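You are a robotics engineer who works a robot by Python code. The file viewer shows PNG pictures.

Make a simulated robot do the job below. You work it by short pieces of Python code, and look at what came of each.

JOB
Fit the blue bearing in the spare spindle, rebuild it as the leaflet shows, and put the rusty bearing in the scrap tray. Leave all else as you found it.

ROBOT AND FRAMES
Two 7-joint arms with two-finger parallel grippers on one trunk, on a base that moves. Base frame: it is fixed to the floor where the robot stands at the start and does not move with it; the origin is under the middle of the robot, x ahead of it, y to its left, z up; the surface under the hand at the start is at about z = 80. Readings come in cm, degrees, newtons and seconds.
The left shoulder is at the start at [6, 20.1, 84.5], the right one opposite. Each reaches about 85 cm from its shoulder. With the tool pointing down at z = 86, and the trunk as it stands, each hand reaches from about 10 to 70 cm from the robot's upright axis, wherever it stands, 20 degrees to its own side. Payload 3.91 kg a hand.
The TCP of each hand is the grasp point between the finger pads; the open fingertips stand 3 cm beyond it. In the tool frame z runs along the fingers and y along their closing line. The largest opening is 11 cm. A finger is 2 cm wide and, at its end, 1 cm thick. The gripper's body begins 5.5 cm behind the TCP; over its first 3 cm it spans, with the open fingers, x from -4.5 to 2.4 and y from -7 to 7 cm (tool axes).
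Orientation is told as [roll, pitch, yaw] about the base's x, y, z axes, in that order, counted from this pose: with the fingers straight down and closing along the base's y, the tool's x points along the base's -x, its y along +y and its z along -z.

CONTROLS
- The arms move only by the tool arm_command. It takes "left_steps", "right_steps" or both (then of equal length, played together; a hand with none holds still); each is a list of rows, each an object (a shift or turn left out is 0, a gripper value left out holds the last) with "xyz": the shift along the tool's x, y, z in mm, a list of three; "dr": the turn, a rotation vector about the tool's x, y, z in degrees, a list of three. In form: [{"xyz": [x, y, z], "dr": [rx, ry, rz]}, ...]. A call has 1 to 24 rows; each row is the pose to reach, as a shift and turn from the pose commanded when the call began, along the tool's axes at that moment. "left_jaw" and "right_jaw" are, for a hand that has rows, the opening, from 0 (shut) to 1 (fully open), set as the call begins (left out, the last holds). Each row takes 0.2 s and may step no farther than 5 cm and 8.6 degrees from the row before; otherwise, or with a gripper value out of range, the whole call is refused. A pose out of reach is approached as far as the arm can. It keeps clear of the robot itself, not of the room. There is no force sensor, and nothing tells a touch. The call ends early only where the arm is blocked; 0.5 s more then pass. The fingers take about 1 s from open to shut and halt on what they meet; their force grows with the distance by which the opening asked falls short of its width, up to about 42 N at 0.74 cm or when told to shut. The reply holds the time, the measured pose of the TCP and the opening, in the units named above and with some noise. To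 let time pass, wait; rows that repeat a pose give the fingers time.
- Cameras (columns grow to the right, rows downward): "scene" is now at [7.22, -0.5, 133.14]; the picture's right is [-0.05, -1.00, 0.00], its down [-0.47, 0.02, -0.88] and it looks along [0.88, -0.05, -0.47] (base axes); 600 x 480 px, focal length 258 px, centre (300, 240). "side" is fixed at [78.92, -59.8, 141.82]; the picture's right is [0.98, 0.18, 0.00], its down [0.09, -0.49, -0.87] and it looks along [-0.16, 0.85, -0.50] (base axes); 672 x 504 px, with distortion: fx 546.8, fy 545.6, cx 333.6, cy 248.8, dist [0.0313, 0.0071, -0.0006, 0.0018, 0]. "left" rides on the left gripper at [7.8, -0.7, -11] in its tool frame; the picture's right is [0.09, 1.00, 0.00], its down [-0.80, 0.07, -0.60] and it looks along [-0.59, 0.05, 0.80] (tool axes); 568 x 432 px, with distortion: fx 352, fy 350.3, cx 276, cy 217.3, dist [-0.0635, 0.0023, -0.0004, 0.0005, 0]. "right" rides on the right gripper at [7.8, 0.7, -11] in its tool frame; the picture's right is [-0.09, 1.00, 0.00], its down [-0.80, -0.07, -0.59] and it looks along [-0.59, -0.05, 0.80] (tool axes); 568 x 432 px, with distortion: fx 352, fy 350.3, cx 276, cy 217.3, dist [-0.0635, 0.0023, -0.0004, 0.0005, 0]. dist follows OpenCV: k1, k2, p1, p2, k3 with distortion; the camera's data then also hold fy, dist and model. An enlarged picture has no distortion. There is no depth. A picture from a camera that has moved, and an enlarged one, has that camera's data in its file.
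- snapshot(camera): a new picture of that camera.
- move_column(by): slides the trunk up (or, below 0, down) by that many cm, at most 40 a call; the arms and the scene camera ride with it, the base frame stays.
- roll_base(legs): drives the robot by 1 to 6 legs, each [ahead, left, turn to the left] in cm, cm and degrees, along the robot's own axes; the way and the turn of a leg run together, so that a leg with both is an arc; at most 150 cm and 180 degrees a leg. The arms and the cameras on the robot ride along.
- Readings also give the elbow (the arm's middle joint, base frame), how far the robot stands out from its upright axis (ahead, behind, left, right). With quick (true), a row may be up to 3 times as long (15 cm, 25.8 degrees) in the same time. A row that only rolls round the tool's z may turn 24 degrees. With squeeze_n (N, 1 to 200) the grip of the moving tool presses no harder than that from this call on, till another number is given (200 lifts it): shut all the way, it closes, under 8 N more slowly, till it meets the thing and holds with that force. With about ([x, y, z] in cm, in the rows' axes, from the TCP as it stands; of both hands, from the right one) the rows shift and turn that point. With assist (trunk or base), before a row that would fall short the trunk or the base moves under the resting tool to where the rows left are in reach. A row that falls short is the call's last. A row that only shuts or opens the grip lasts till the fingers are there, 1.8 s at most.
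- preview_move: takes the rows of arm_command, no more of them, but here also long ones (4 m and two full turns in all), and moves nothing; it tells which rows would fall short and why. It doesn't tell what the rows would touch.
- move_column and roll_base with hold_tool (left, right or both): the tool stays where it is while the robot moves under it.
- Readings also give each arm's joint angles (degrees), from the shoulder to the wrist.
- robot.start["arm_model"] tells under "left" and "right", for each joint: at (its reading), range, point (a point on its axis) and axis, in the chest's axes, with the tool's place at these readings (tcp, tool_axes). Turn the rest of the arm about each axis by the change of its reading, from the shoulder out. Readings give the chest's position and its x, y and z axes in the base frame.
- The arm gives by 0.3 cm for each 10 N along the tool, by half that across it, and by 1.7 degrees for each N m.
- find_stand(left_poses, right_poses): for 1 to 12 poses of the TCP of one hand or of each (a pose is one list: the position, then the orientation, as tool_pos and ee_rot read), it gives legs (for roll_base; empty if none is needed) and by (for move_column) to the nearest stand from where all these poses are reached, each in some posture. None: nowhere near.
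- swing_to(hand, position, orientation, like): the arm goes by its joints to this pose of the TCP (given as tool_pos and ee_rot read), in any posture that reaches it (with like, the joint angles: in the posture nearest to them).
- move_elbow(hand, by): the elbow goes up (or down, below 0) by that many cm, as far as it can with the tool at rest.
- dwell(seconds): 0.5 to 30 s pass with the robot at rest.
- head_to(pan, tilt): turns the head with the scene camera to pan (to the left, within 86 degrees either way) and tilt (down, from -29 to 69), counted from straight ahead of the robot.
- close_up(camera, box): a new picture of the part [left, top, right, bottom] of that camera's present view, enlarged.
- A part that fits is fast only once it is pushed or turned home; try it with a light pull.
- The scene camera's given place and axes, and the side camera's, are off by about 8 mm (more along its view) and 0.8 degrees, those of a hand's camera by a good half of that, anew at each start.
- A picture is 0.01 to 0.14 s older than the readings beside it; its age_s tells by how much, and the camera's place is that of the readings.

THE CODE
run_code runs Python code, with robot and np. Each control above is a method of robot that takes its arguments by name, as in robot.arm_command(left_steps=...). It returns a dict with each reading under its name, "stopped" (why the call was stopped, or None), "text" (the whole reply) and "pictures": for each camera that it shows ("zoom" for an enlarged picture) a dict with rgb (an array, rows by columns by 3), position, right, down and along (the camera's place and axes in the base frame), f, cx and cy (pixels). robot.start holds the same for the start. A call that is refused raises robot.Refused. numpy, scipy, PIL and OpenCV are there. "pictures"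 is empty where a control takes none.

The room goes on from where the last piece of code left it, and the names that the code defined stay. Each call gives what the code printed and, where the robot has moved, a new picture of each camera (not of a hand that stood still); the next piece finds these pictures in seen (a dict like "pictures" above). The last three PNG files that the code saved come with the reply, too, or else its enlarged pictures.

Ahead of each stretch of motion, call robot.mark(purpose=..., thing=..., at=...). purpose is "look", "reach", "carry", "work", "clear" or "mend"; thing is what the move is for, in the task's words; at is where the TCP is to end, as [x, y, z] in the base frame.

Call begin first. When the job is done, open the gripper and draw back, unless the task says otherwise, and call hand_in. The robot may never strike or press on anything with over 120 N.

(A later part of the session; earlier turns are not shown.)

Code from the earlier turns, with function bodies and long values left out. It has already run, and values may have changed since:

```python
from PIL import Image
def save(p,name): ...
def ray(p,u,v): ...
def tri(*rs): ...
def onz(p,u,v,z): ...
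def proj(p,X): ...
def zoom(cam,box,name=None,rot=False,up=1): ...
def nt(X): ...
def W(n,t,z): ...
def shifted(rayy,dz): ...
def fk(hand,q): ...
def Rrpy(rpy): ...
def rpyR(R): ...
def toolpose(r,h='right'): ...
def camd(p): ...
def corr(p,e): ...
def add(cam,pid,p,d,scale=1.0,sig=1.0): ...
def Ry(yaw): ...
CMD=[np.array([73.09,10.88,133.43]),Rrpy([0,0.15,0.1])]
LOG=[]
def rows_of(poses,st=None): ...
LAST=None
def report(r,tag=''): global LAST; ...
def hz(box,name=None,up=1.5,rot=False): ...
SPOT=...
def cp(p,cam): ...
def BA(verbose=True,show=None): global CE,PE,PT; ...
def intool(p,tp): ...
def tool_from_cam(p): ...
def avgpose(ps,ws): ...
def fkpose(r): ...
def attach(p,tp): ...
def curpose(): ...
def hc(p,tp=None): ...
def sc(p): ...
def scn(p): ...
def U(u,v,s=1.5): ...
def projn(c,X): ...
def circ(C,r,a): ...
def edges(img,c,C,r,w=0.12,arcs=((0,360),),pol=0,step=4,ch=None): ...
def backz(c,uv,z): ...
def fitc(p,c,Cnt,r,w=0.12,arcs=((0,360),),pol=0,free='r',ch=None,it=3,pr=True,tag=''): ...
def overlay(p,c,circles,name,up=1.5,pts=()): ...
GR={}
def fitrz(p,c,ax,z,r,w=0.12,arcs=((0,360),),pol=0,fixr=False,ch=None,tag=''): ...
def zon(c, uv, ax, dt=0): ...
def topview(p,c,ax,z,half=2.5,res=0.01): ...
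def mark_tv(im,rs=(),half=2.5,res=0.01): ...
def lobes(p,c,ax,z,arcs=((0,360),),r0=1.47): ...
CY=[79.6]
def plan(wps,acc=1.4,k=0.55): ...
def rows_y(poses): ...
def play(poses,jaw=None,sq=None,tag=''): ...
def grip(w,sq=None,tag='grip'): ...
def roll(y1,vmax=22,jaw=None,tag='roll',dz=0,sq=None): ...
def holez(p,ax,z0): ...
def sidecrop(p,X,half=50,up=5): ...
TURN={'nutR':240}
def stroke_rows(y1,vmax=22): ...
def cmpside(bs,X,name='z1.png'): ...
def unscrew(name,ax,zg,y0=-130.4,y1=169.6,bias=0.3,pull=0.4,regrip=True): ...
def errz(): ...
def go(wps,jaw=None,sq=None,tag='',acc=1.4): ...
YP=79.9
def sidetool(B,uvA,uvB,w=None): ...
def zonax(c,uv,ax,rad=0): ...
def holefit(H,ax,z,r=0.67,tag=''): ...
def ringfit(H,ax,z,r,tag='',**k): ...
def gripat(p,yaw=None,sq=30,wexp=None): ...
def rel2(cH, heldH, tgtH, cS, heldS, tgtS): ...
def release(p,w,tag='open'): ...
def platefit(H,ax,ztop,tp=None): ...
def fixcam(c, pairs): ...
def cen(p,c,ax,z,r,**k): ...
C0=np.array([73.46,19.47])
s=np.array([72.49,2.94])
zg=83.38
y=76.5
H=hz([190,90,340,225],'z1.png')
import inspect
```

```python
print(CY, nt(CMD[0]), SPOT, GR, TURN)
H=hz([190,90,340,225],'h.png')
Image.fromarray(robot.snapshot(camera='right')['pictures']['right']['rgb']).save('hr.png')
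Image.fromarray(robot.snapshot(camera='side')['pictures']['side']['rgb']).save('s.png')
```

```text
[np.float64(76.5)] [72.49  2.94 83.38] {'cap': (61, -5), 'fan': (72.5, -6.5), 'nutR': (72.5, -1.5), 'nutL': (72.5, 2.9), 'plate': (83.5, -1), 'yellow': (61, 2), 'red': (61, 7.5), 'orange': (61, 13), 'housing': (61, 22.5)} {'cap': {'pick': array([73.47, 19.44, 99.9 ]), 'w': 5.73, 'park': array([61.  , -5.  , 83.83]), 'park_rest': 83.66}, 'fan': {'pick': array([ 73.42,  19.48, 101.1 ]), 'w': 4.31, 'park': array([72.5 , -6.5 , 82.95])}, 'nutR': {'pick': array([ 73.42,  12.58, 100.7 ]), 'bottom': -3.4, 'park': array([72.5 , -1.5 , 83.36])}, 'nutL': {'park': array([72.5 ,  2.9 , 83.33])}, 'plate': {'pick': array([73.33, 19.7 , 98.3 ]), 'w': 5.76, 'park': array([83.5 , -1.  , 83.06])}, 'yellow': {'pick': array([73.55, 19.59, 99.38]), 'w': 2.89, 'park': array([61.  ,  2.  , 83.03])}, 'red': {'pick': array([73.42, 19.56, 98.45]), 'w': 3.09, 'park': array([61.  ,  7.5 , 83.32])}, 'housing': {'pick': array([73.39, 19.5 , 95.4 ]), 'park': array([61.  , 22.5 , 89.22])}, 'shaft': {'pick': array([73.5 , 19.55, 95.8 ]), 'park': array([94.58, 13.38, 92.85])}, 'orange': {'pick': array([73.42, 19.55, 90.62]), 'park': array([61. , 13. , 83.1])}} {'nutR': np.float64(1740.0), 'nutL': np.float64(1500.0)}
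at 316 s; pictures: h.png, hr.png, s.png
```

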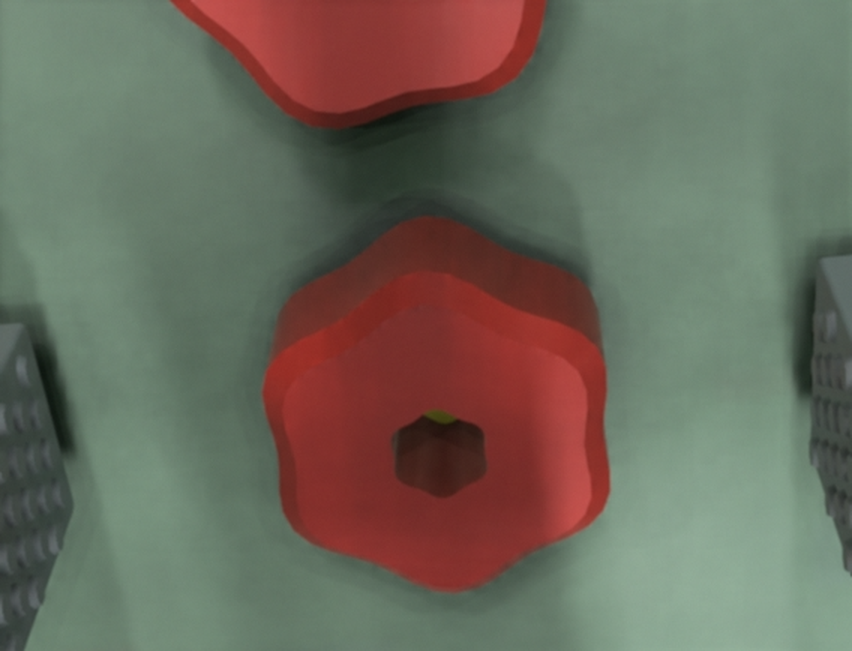

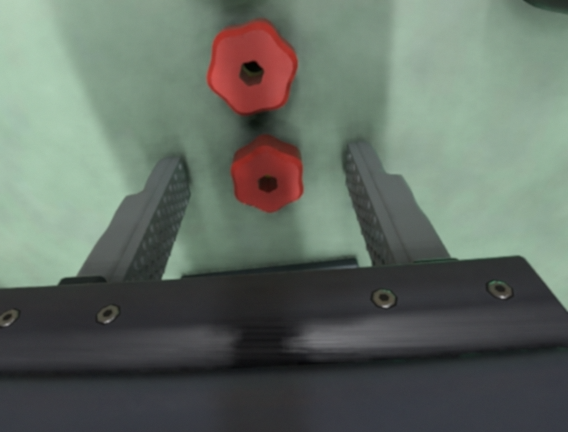

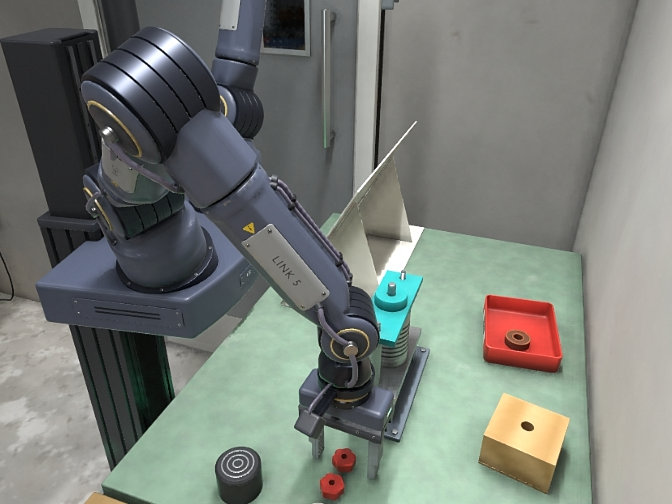

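```python
robot.mark(purpose='reach',thing='left red nut',at=list(W(72.4,2.94,83.28)))
gripat(W(72.4,2.94,83.28),sq=30,wexp=3.08)
H=hz([190,90,340,225],'h0.png')
x=lobes(H,hc(H),(72.4,2.9),81.65)
print(LAST['right_grip_width'])
if 2.8<LAST['right_grip_width']<3.15:
    robot.mark(purpose='carry',thing='left red nut',at=list(W(73.35,26.55,104.6)))
    go([(W(72.4,2.94,92),76.5,4.0,3),(W(72.6,4.5,105),100,4.5,4),(W(73.35,26.55,104.6),169.6,4.5)],tag='carry nutL')
    H=hz([190,60,340,225],'h.png')
    B=zoom('side',[335,235,447,325],'b.png',up=1.5)
```

```text
grip[4] t=318.0 stop=None cmd_nt=[72.4   2.94 83.28] err_nt=[ 0.01 -0.09  0.08] erot=[0.31 0.18 0.2 ] yaw=76.7 w=3.05 q=[39.5, 40.5, 13.8, 107.0, -51.5, 34.1, -62.5] chest=[31.85, 27.18, 110.41]
nut centre [72.398  2.892] r [ 1.508 -0.091] lobe angle (nt) 26.7 mad 0.006 120
3.05
carry nutL[17] t=321.8 stop=None cmd_nt=[ 73.35  26.55 104.6 ] err_nt=[ 0.26  0.08 -0.05] erot=[-0.2  0.3  0. ] yaw=169.6 w=2.98 q=[18.1, 34.3, 45.9, 98.7, -44.6, 72.6, -125.0] chest=[31.86, 27.24, 110.37]
at 322 s; pictures: scene, right, side, h0.png, h.png, b.png
```

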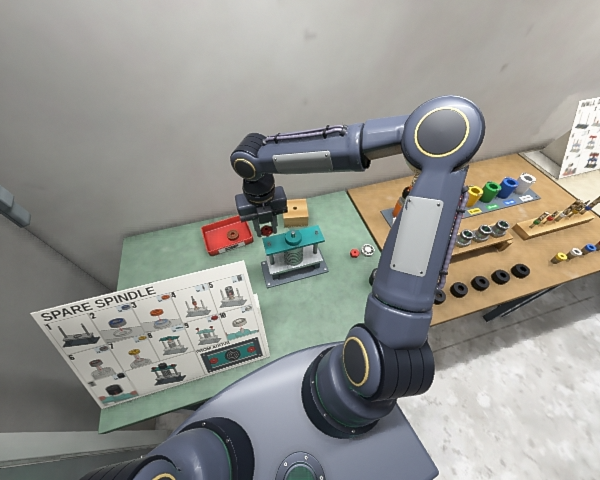

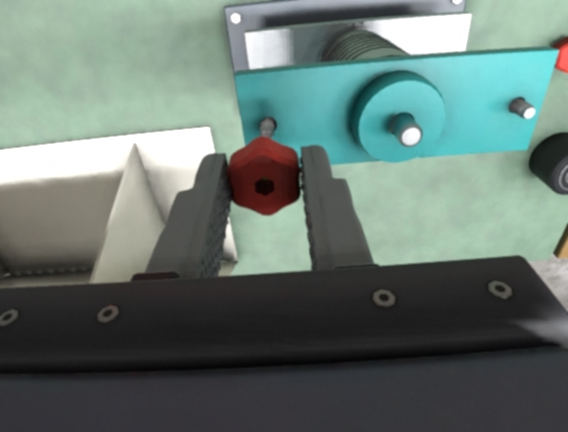

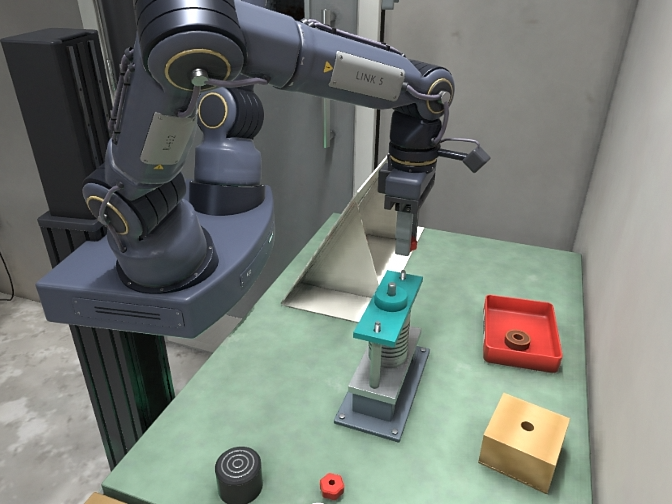

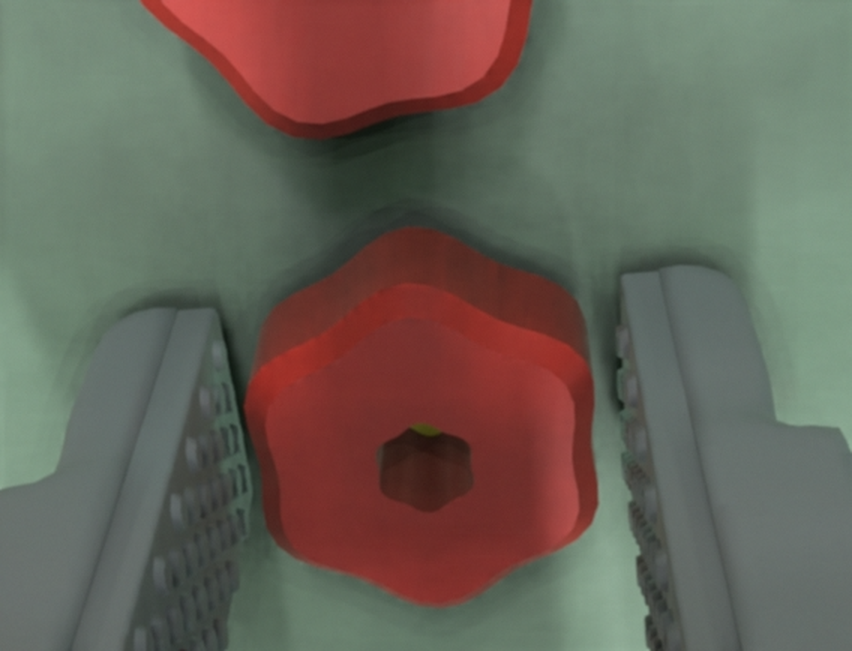

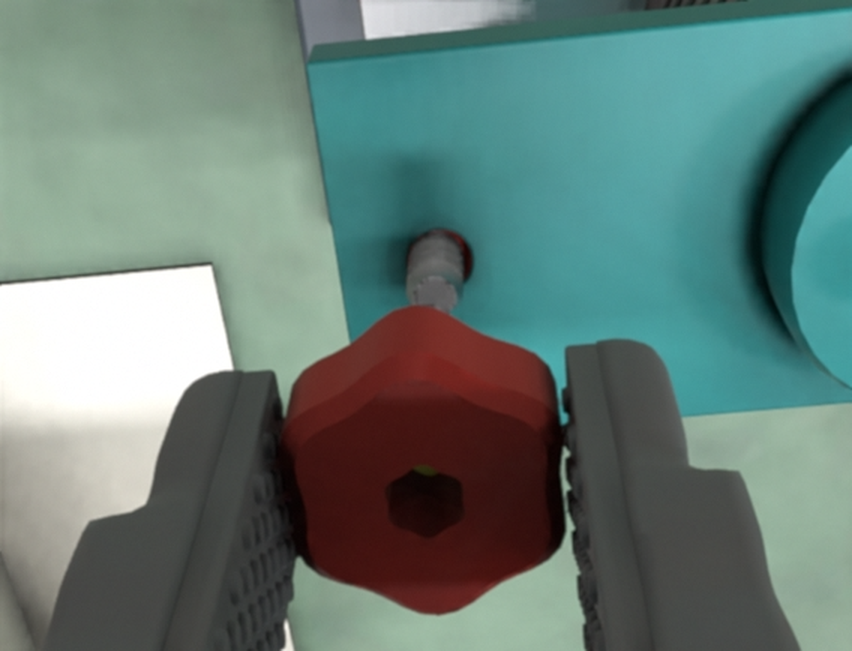

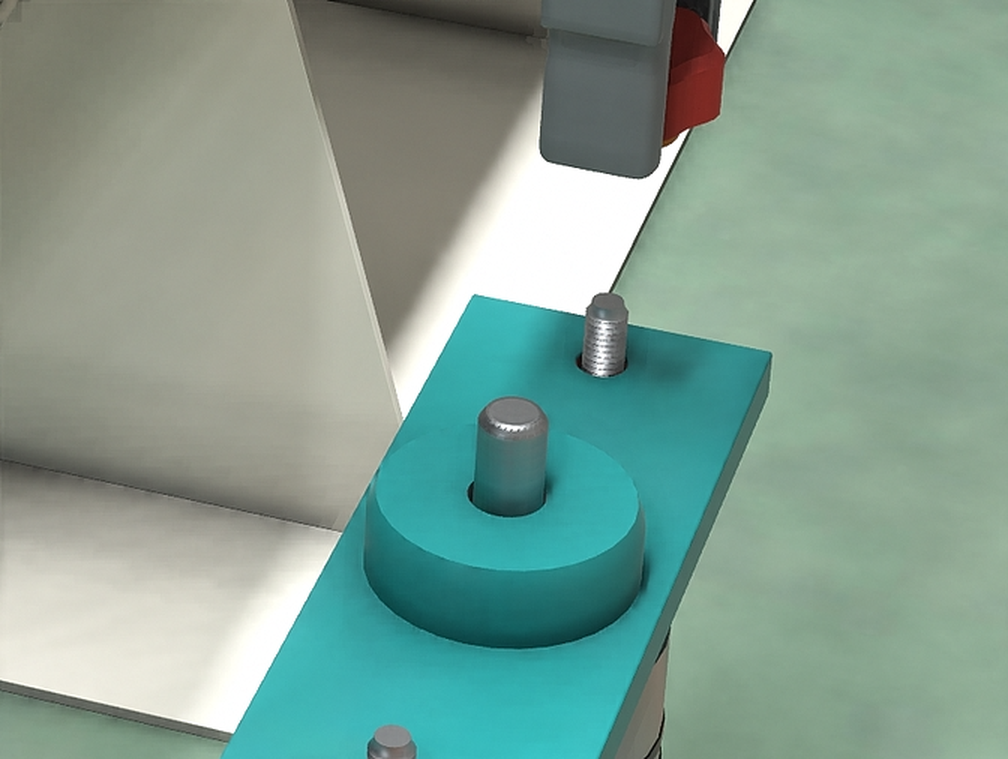

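```python
H=hz([215,100,315,220],'h.png')
c=hc(H);tp=nt(curpose()[0]);print('tool',tp)
x=lobes(H,c,(tp[0],tp[1]),tp[2]-1.71,arcs=((60,300),))
x2=lobes(H,c,(tp[0],tp[1]),tp[2]-1.71)
for P in [(73.393,26.441,97.46)]:
    print(projn(c,W(*P))*1.5)
H3=hz([245,110,290,150],'h3.png')
c3=hc(H3)
st=fitc(H3,c3,(73.393,26.441,97.46),.295,w=.1,tag='stud')
H4=hz([370,100,440,160],'h4.png')
sh=fitc(H4,hc(H4),(73.41,19.47,99.32),.45,w=.15,pol=-1,tag='shaft')
H5=hz([490,80,560,140],None)
sr=fitc(H5,hc(H5),(73.453,12.476,97.46),.295,w=.15,pol=-1,tag='studR')
```

```text
tool [ 73.35  26.55 104.72]
nut centre [73.335 26.454] r [1.457 0.086] lobe angle (nt) 0.3 mad 0.011 49
nut centre [73.404 26.452] r [1.478 0.11 ] lobe angle (nt) 0.6 mad 0.028 65
[[446.887 170.784]]
stud circle [73.369 26.498 97.46 ] r 0.338 n 89 mad 0.0155
shaft circle [73.298 19.463 99.32 ] r 0.433 n 90 mad 0.0042
studR circle [73.361 12.48  97.46 ] r 0.299 n 90 mad 0.0013
at 322 s; pictures: h.png, h3.png, h4.png
```

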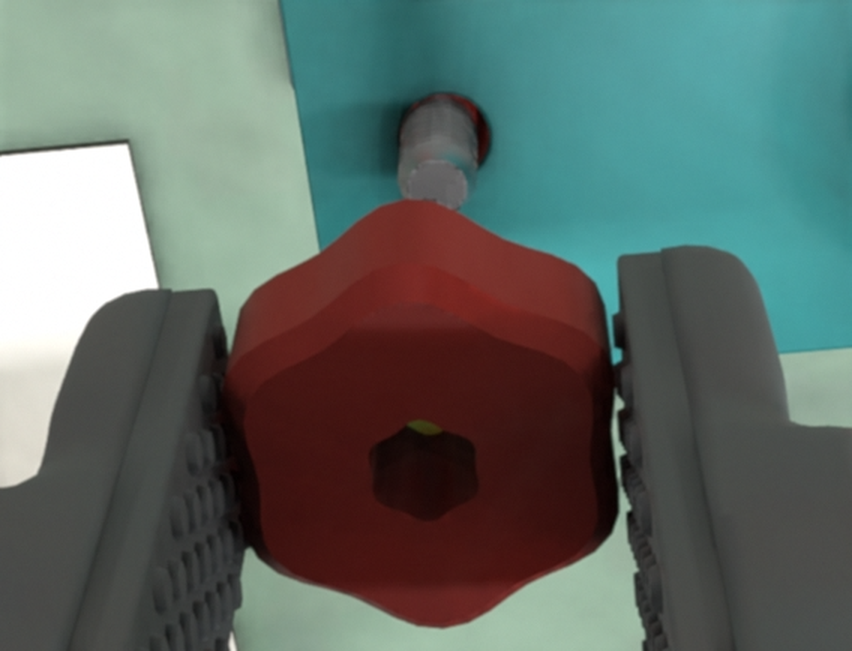

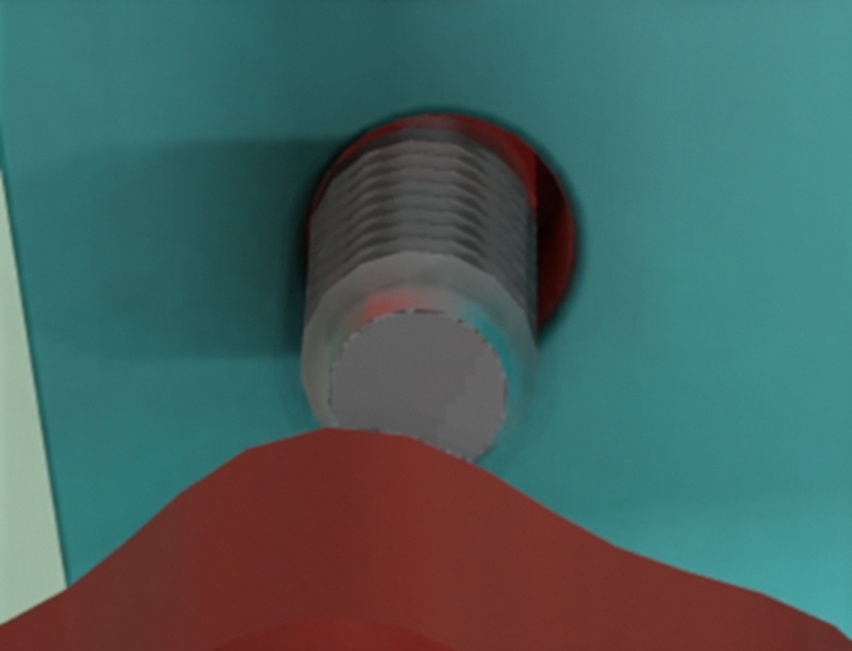

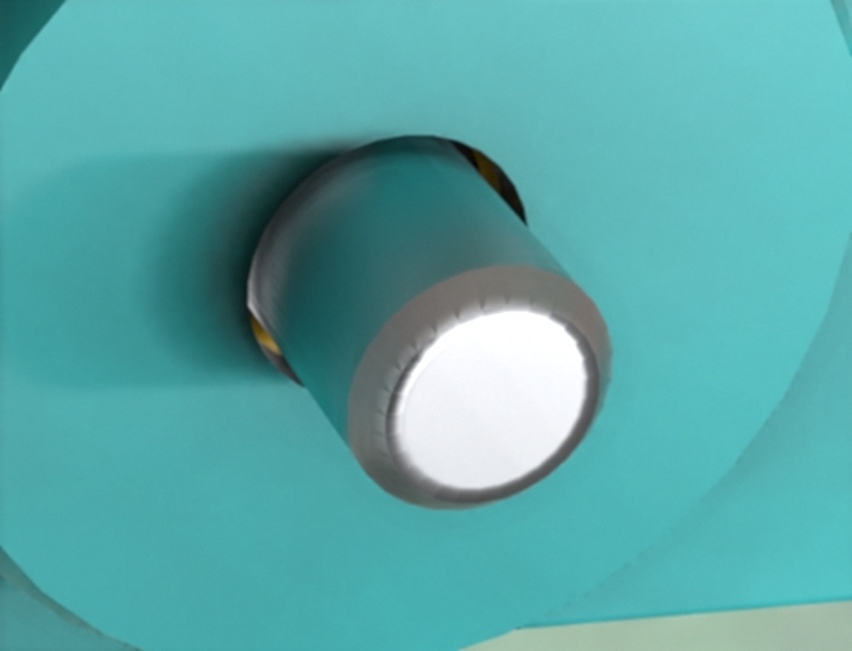

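```python
def bp(c,uv,z): return nt(backz(c,np.array([U(*uv)]),z)[0])
print('stud',bp(c3,(419,391),97.46))
print('hole',bp(c,(425,470),tp[2]-1.51))
im=np.clip((H['rgb'].astype(float)/255)**0.6*255,0,255).astype(np.uint8)
Image.fromarray(im).resize((852,648),Image.LANCZOS).save('g.png')
x3=lobes(H,c,(tp[0],tp[1]-.1),tp[2]-1.71,arcs=((130,230),))
# side camera: fingers
B=zoom('side',[385,225,430,290],'b.png',up=1.5)
cS=sc(B)
print(projn(cS,W(73.393,26.441,97.46))*1.5)
for a in (0,60,-60):
    for dz in (-1.71,-2.9):
        print(a,dz,projn(cS,W(73.45+1.6*np.cos(np.radians(a)),26.45+1.6*np.sin(np.radians(a)),tp[2]+dz))*1.5)
```

```text
stud [73.238 26.553 97.46 ]
hole [ 73.431  26.533 103.21 ]
nut centre [73.427 26.404] r [1.502 0.104] lobe angle (nt) 57.9 mad 0.005 7
[[454.608 531.854]]
0 -1.71 [[611.574 186.491]]
0 -2.9 [[604.042 267.726]]
60 -1.71 [[575.457 127.598]]
60 -2.9 [[568.306 207.911]]
-60 -1.71 [[524.048 224.797]]
-60 -2.9 [[517.071 306.642]]
at 322 s; pictures: g.png, b.png
```

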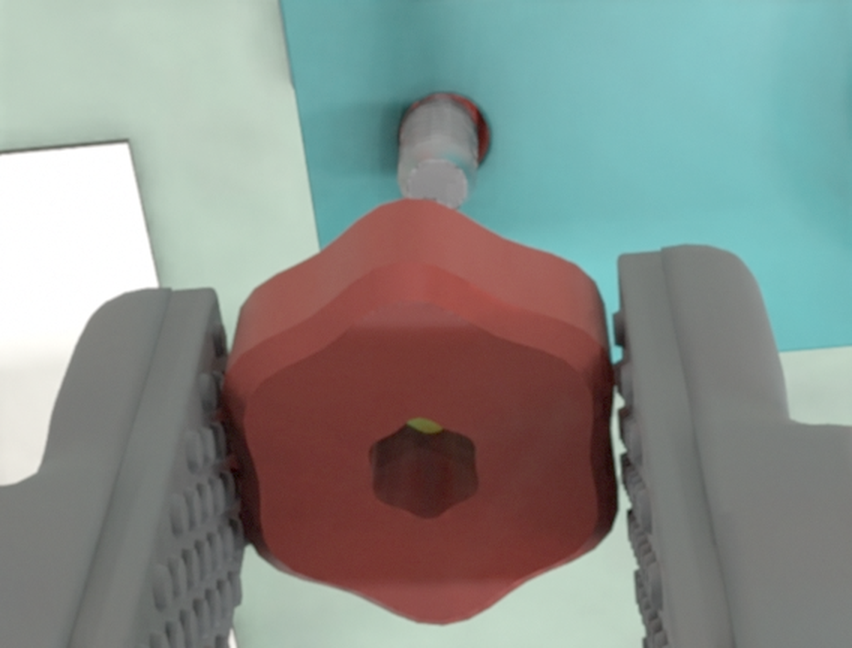

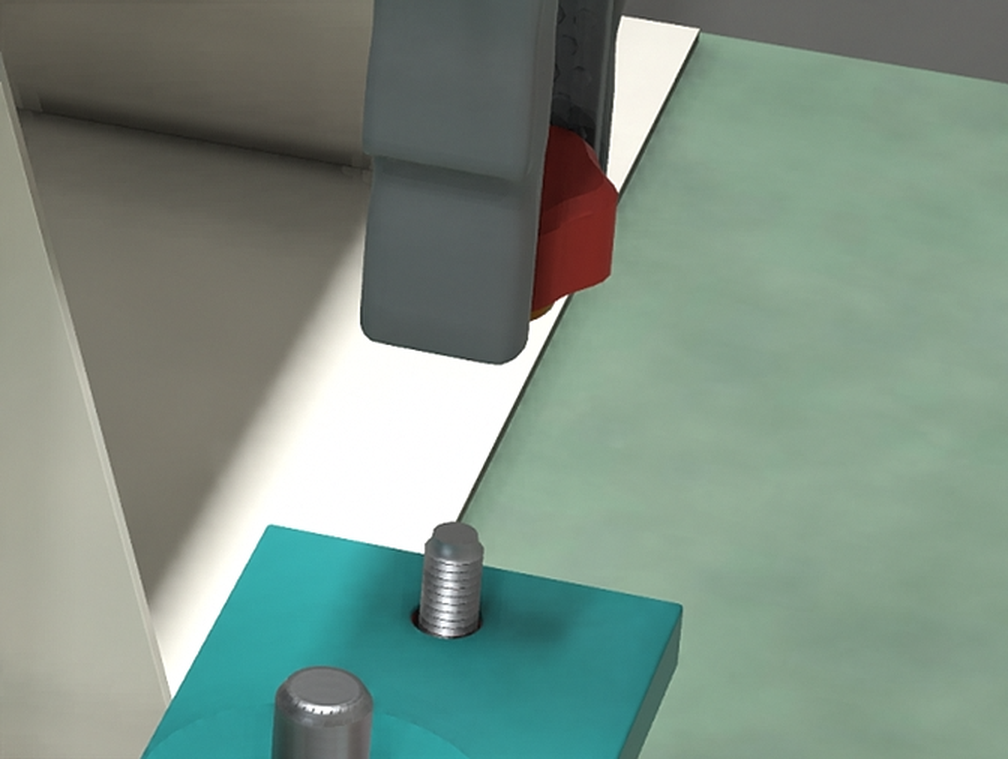

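```python
robot.mark(purpose='carry',thing='left red nut',at=list(W(73.22,26.56,101.2)))
go([(W(73.22,26.56,101.25),169.6,2.0)],tag='down')
H=hz([215,100,315,220],'h.png');c=hc(H);tp=nt(curpose()[0])
print('hole',bp(c,(425,470),tp[2]-1.51))
Image.fromarray(robot.snapshot(camera='right')['pictures']['right']['rgb']).save('hr.png')
B=zoom('side',[385,235,430,300],'b.png',up=1.5)
cS=sc(B)
print(projn(cS,W(73.393,26.441,97.46))*1.5)
for a in (0,60,-60):
    for dz in (-1.85,-2.95):
        print(a,dz,projn(cS,W(73.393+1.6*np.cos(np.radians(a)),26.441+1.6*np.sin(np.radians(a)),tp[2]+dz))*1.5)
```

```text
down[3] t=322.9 stop=None cmd_nt=[ 73.22  26.56 101.25] err_nt=[-0.13 -0.07  0.02] erot=[-0.2  0.2 -0.1] yaw=169.5 w=2.98 q=[18.5, 36.4, 43.8, 102.2, -47.3, 67.7, -122.8] chest=[31.86, 27.23, 110.37]
hole [73.301 26.543 99.86 ]
[[455.116 415.292]]
0 -1.85 [[585.681 304.556]]
0 -2.95 [[579.039 376.508]]
60 -1.85 [[550.778 243.137]]
60 -2.95 [[544.467 314.321]]
-60 -1.85 [[499.829 344.531]]
-60 -2.95 [[493.682 416.991]]
at 323 s; pictures: scene, right, side, h.png, hr.png, b.png
```

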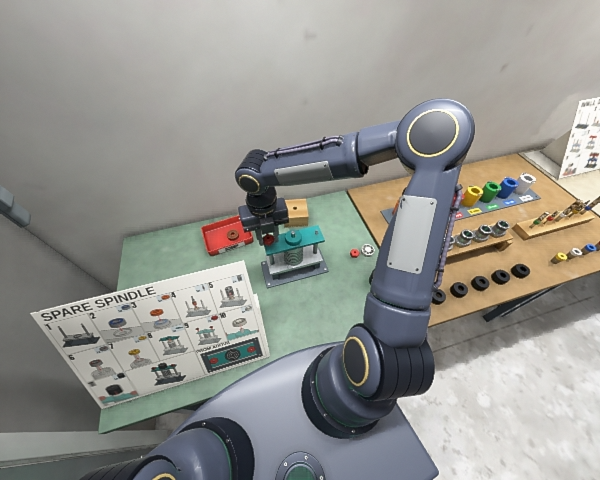

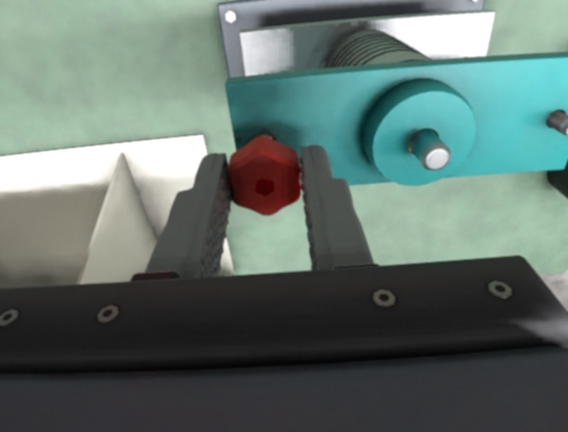

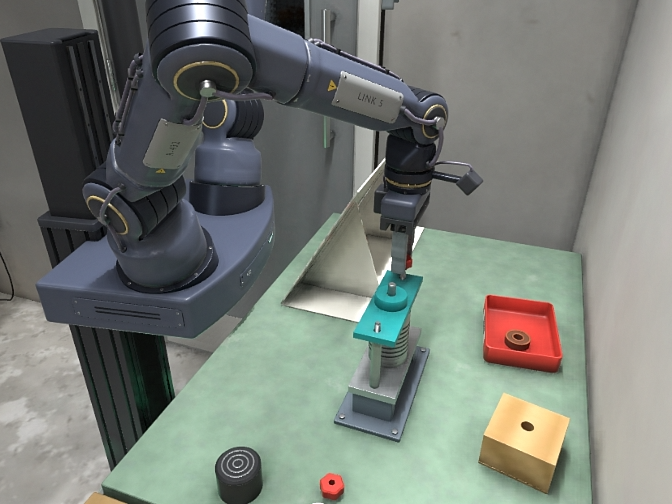

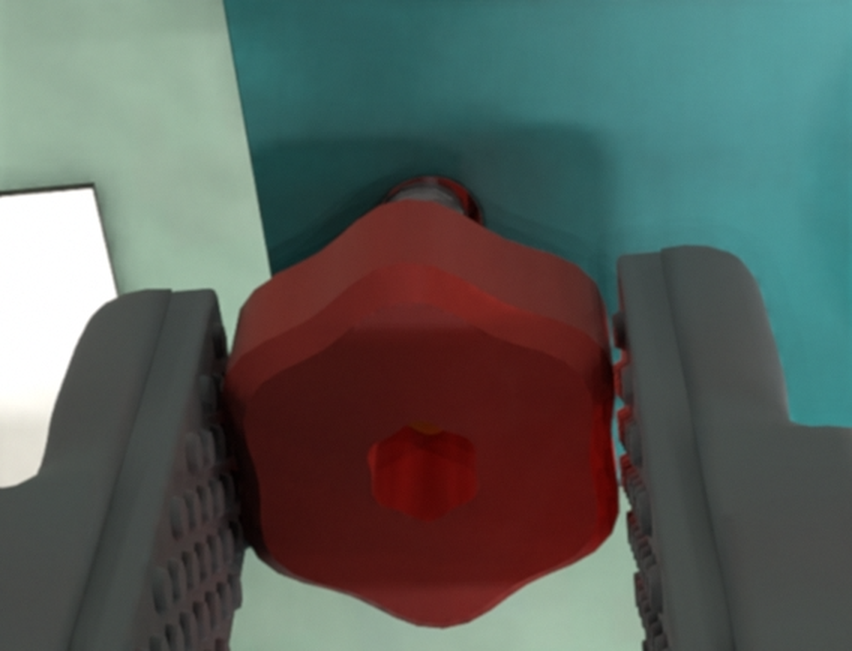

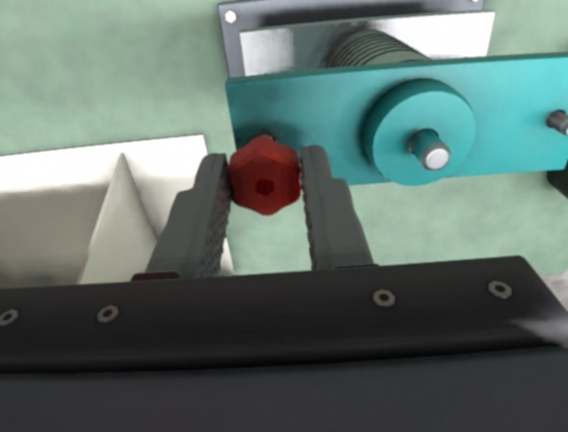

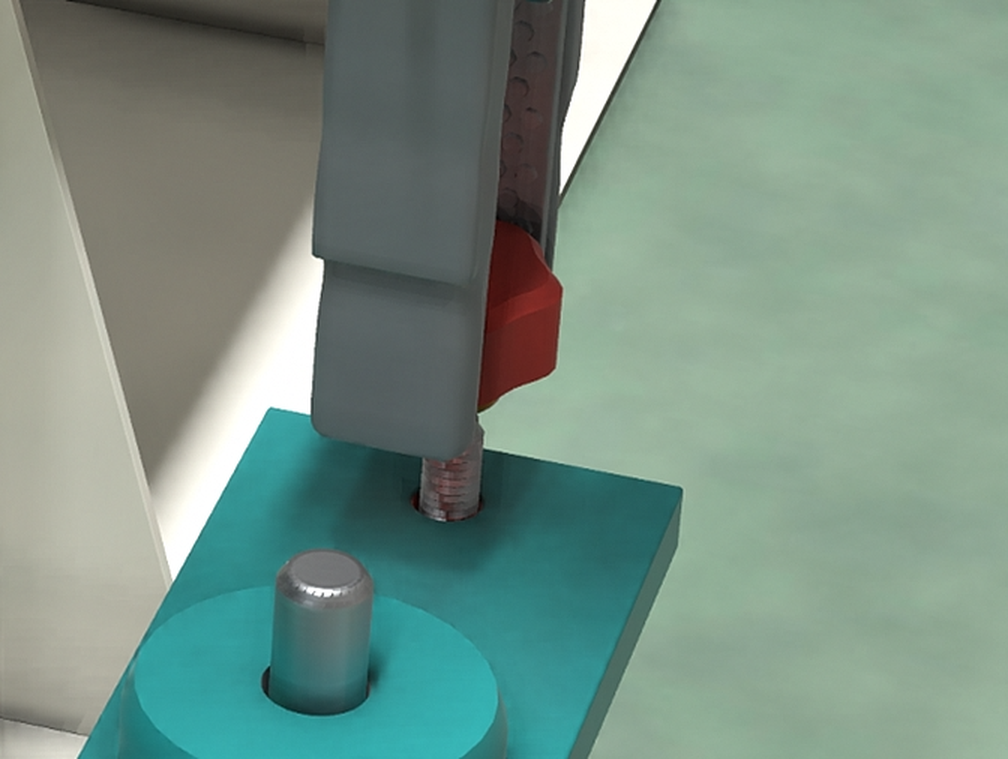

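```python
def nutoff(stud,holepx=(425,470),box=[215,100,315,220],dz=-1.51,sbox=[400,120,470,185]):
    H=hz(box,'h.png');c=hc(H);tp=nt(curpose()[0])
    hole=bp(c,holepx,tp[2]+dz)
    H4=hz(sbox,'h4.png')
    sh,_=fitc(H4,hc(H4),(73.41,19.47,99.32),.43,w=.3,pol=-1,tag='shaft')
    sh,_=fitc(H4,hc(H4),sh,.43,w=.1,pol=-1,tag='shaft')
    print('hole',hole,'rel shaft',(hole-sh)[:2])
    return hole,sh
hole,sh=nutoff(None)
# earlier picture: stud - shaft = (73.238-73.298, 26.553-19.463)
print('offset nut-stud',(hole-sh)[:2]-np.array([73.238-73.298,26.553-19.463]))
for L in LOG[-8:]: print(L[0],nt(L[1]).round(2),nt(L[3]-L[1]).round(2),L[6])
```

```text
shaft circle [73.659 19.555 99.32 ] r 0.431 n 90 mad 0.005
shaft circle [73.659 19.555 99.32 ] r 0.431 n 90 mad 0.005
hole [73.301 26.543 99.86 ] rel shaft [-0.357  6.988]
offset nut-stud [-0.297 -0.102]
enter[6] [73.46 19.47 99.8 ] [-0.06  0.05  0.  ] [19.2, 28.2, 29.1, 106.0, -39.7, 58.9, -48.6]
enter2[4] [73.46 19.47 98.75] [ 0.14 -0.16  0.15] [19.3, 29.2, 28.5, 106.4, -40.7, 57.5, -48.2]
home[3] [73.46 19.47 97.95] [-0.   -0.15  0.37] [19.3, 29.8, 28.0, 106.8, -41.4, 56.6, -47.7]
open[3] [73.46 19.47 98.2 ] [-0.01 -0.17  0.17] [19.3, 29.7, 28.1, 106.7, -41.2, 56.7, -47.8]
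at nutL[15] [72.49  2.94 83.38] [ 0.11 -0.31  0.23] [39.5, 40.1, 13.7, 107.2, -51.7, 33.8, -62.3]
grip[4] [72.4   2.94 83.28] [ 0.01 -0.09  0.08] [39.5, 40.5, 13.8, 107.0, -51.5, 34.1, -62.5]
carry nutL[17] [ 73.35  26.55 104.6 ] [ 0.26  0.08 -0.05] [18.1, 34.3, 45.9, 98.7, -44.6, 72.6, -125.0]
down[3] [ 73.22  26.56 101.25] [-0.13 -0.07  0.02] [18.5, 36.4, 43.8, 102.2, -47.3, 67.7, -122.8]
at 323 s; pictures: h.png, h4.png
```

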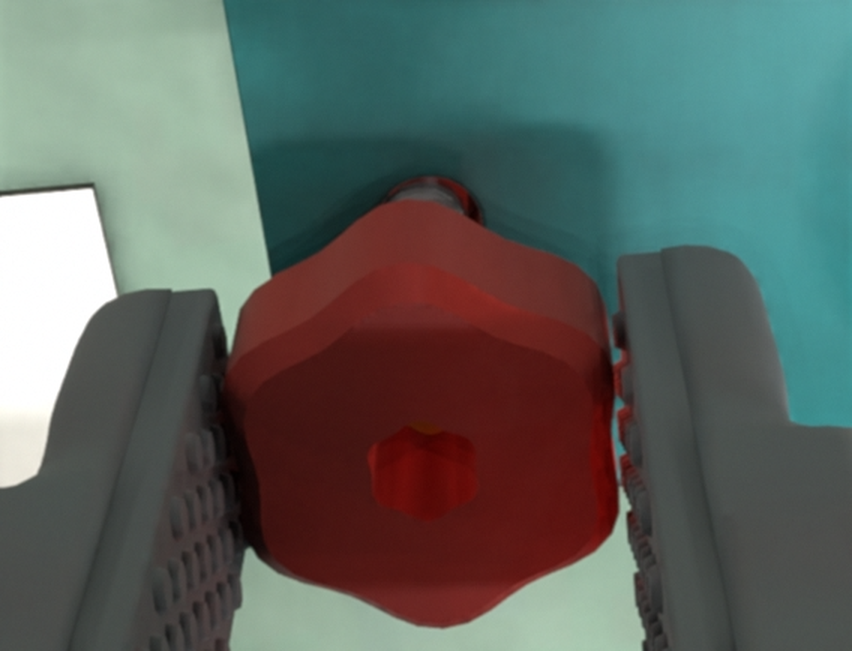

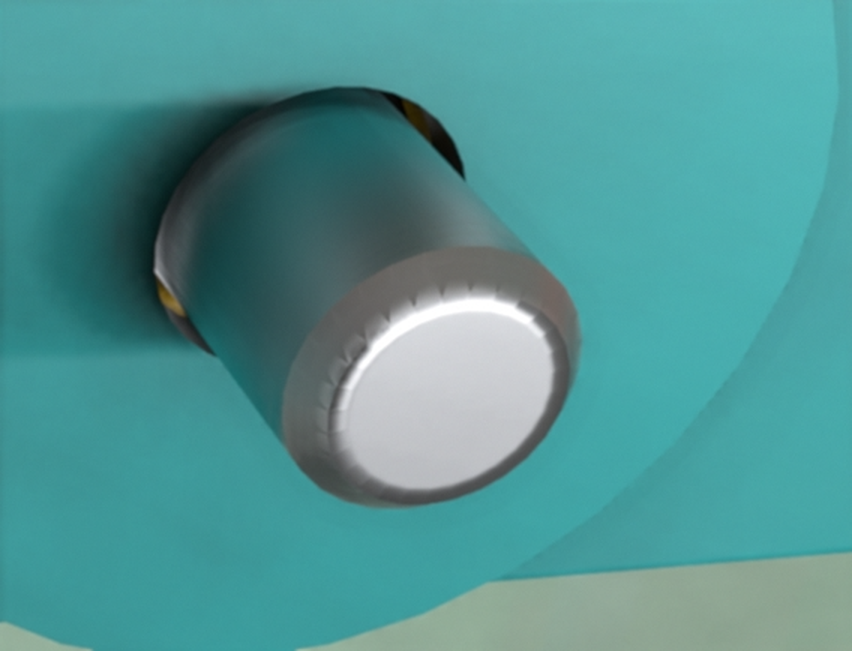

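```python
robot.mark(purpose='carry',thing='left red nut',at=list(W(73.46,26.6,100.95)))
go([(W(73.46,26.6,100.95),169.6,0.5)],tag='align')
hole,sh=nutoff(None)
print('offset nut-stud',(hole-sh)[:2]-np.array([73.238-73.298,26.553-19.463]))
tp=nt(curpose()[0])
B=zoom('side',[385,235,430,300],'b.png',up=1.5)
cS=sc(B)
for dz in (-1.85,-2.95):
    print(dz,projn(cS,W(73.393+1.6,26.441,tp[2]+dz))*1.5)
```

```text
align[1] t=323.5 stop=None cmd_nt=[ 73.46  26.6  100.95] err_nt=[-0.12 -0.   -0.1 ] erot=[-0.2  0.3 -0.1] yaw=169.5 w=2.98 q=[18.3, 37.1, 43.4, 101.7, -47.7, 67.6, -122.7] chest=[31.87, 27.23, 110.37]
shaft circle [73.555 19.433 99.32 ] r 0.435 n 90 mad 0.0058
shaft circle [73.555 19.433 99.32 ] r 0.435 n 90 mad 0.0056
hole [73.541 26.583 99.56 ] rel shaft [-0.014  7.15 ]
offset nut-stud [0.046 0.06 ]
-1.85 [[583.861 324.273]]
-2.95 [[577.243 395.969]]
at 323 s; pictures: scene, right, side, h.png, h4.png, b.png
```

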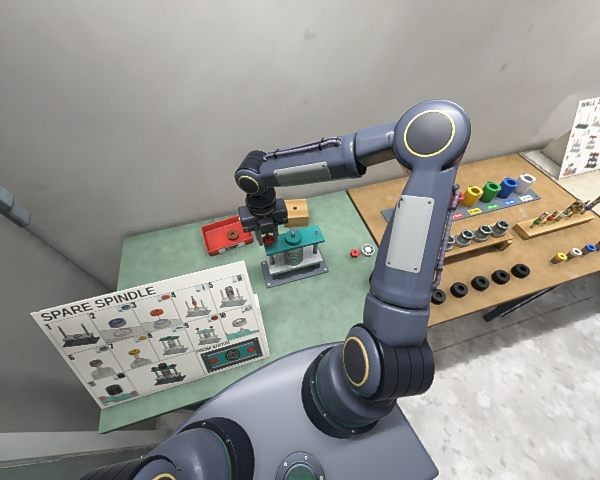

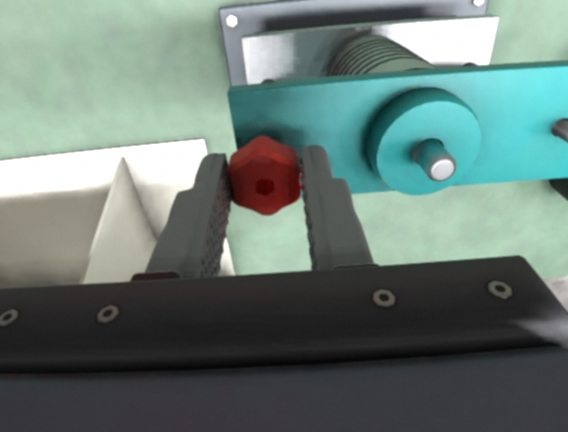

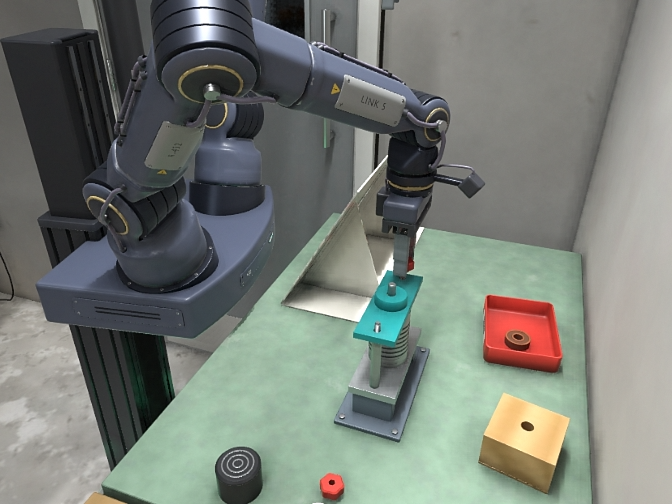

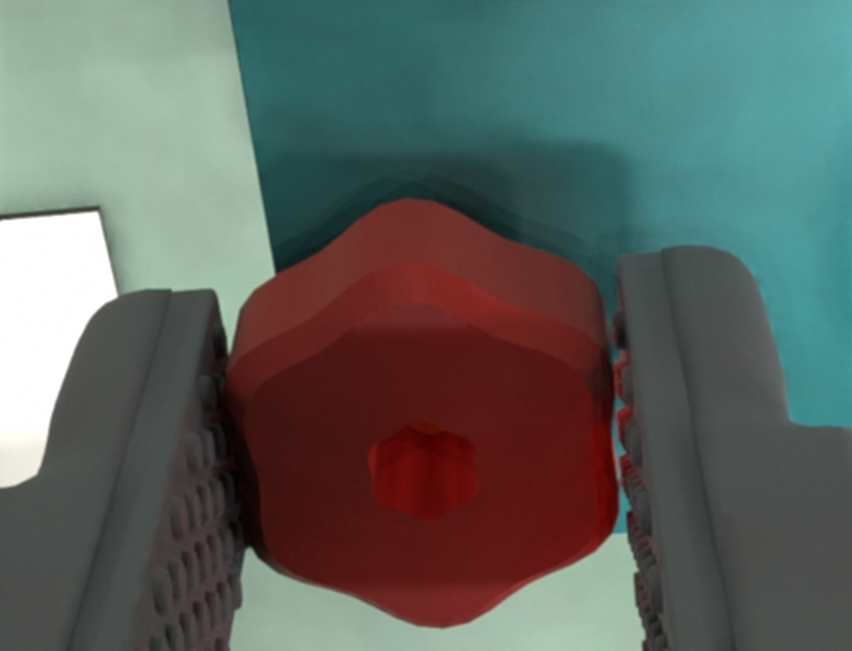

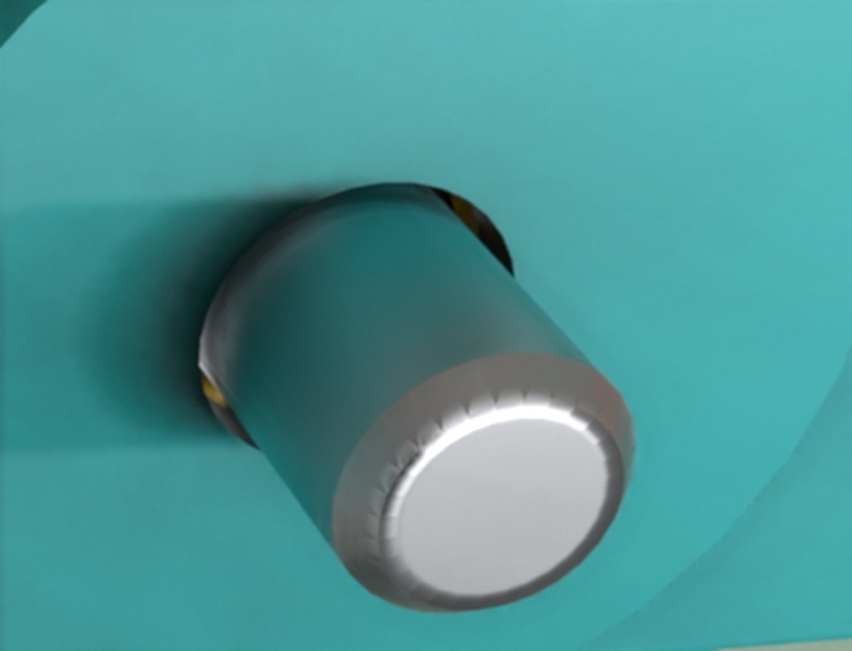

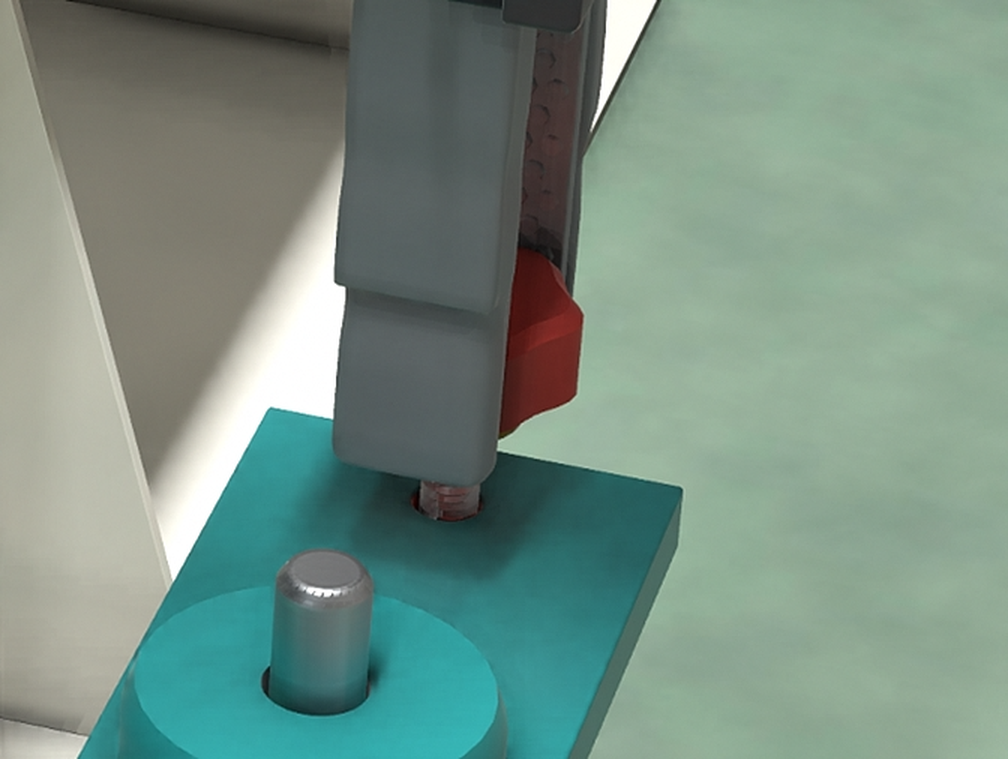

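```python
robot.mark(purpose='carry',thing='left red nut',at=list(W(73.44,26.58,99.9)))
go([(W(73.44,26.58,100.3),169.6,0.35)],tag='enter')
if errz()<0.3:
    go([(W(73.42,26.58,99.9),169.6,0.25)],tag='thread')
hole,sh=nutoff(None,sbox=[415,135,485,200])
print('offset nut-stud',(hole-sh)[:2]-np.array([73.238-73.298,26.553-19.463]))
B=zoom('side',[385,235,430,300],'b.png',up=1.5)
cS=sc(B)
for z in (100.06,99.56):
  for dz in (-1.85,-2.95):
    print(z,dz,projn(cS,W(73.393+1.6,26.441,z+dz))*1.5)
```

```text
enter[2] t=324.1 stop=None cmd_nt=[ 73.44  26.58 100.3 ] err_nt=[ 0.01 -0.05  0.21] erot=[-0.2  0.3 -0.1] yaw=169.5 w=2.98 q=[18.4, 37.6, 43.1, 101.8, -48.3, 67.0, -122.6] chest=[31.86, 27.23, 110.37]
thread[2] t=324.7 stop=None cmd_nt=[73.42 26.58 99.9 ] err_nt=[-0.04 -0.06  0.18] erot=[-0.2  0.3 -0.1] yaw=169.5 w=2.97 q=[18.3, 37.9, 42.7, 102.1, -48.6, 66.5, -122.3] chest=[31.85, 27.22, 110.37]
shaft circle [73.59  19.576 99.32 ] r 0.428 n 90 mad 0.0066
shaft circle [73.59  19.575 99.32 ] r 0.428 n 90 mad 0.0064
hole [73.501 26.563 98.51 ] rel shaft [-0.089  6.988]
offset nut-stud [-0.029 -0.102]
100.06 -1.85 [[577.781 390.138]]
100.06 -2.95 [[571.242 460.983]]
99.56 -1.85 [[574.798 422.454]]
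99.56 -2.95 [[568.298 492.883]]
at 325 s; pictures: scene, right, side, h.png, h4.png, b.png
```

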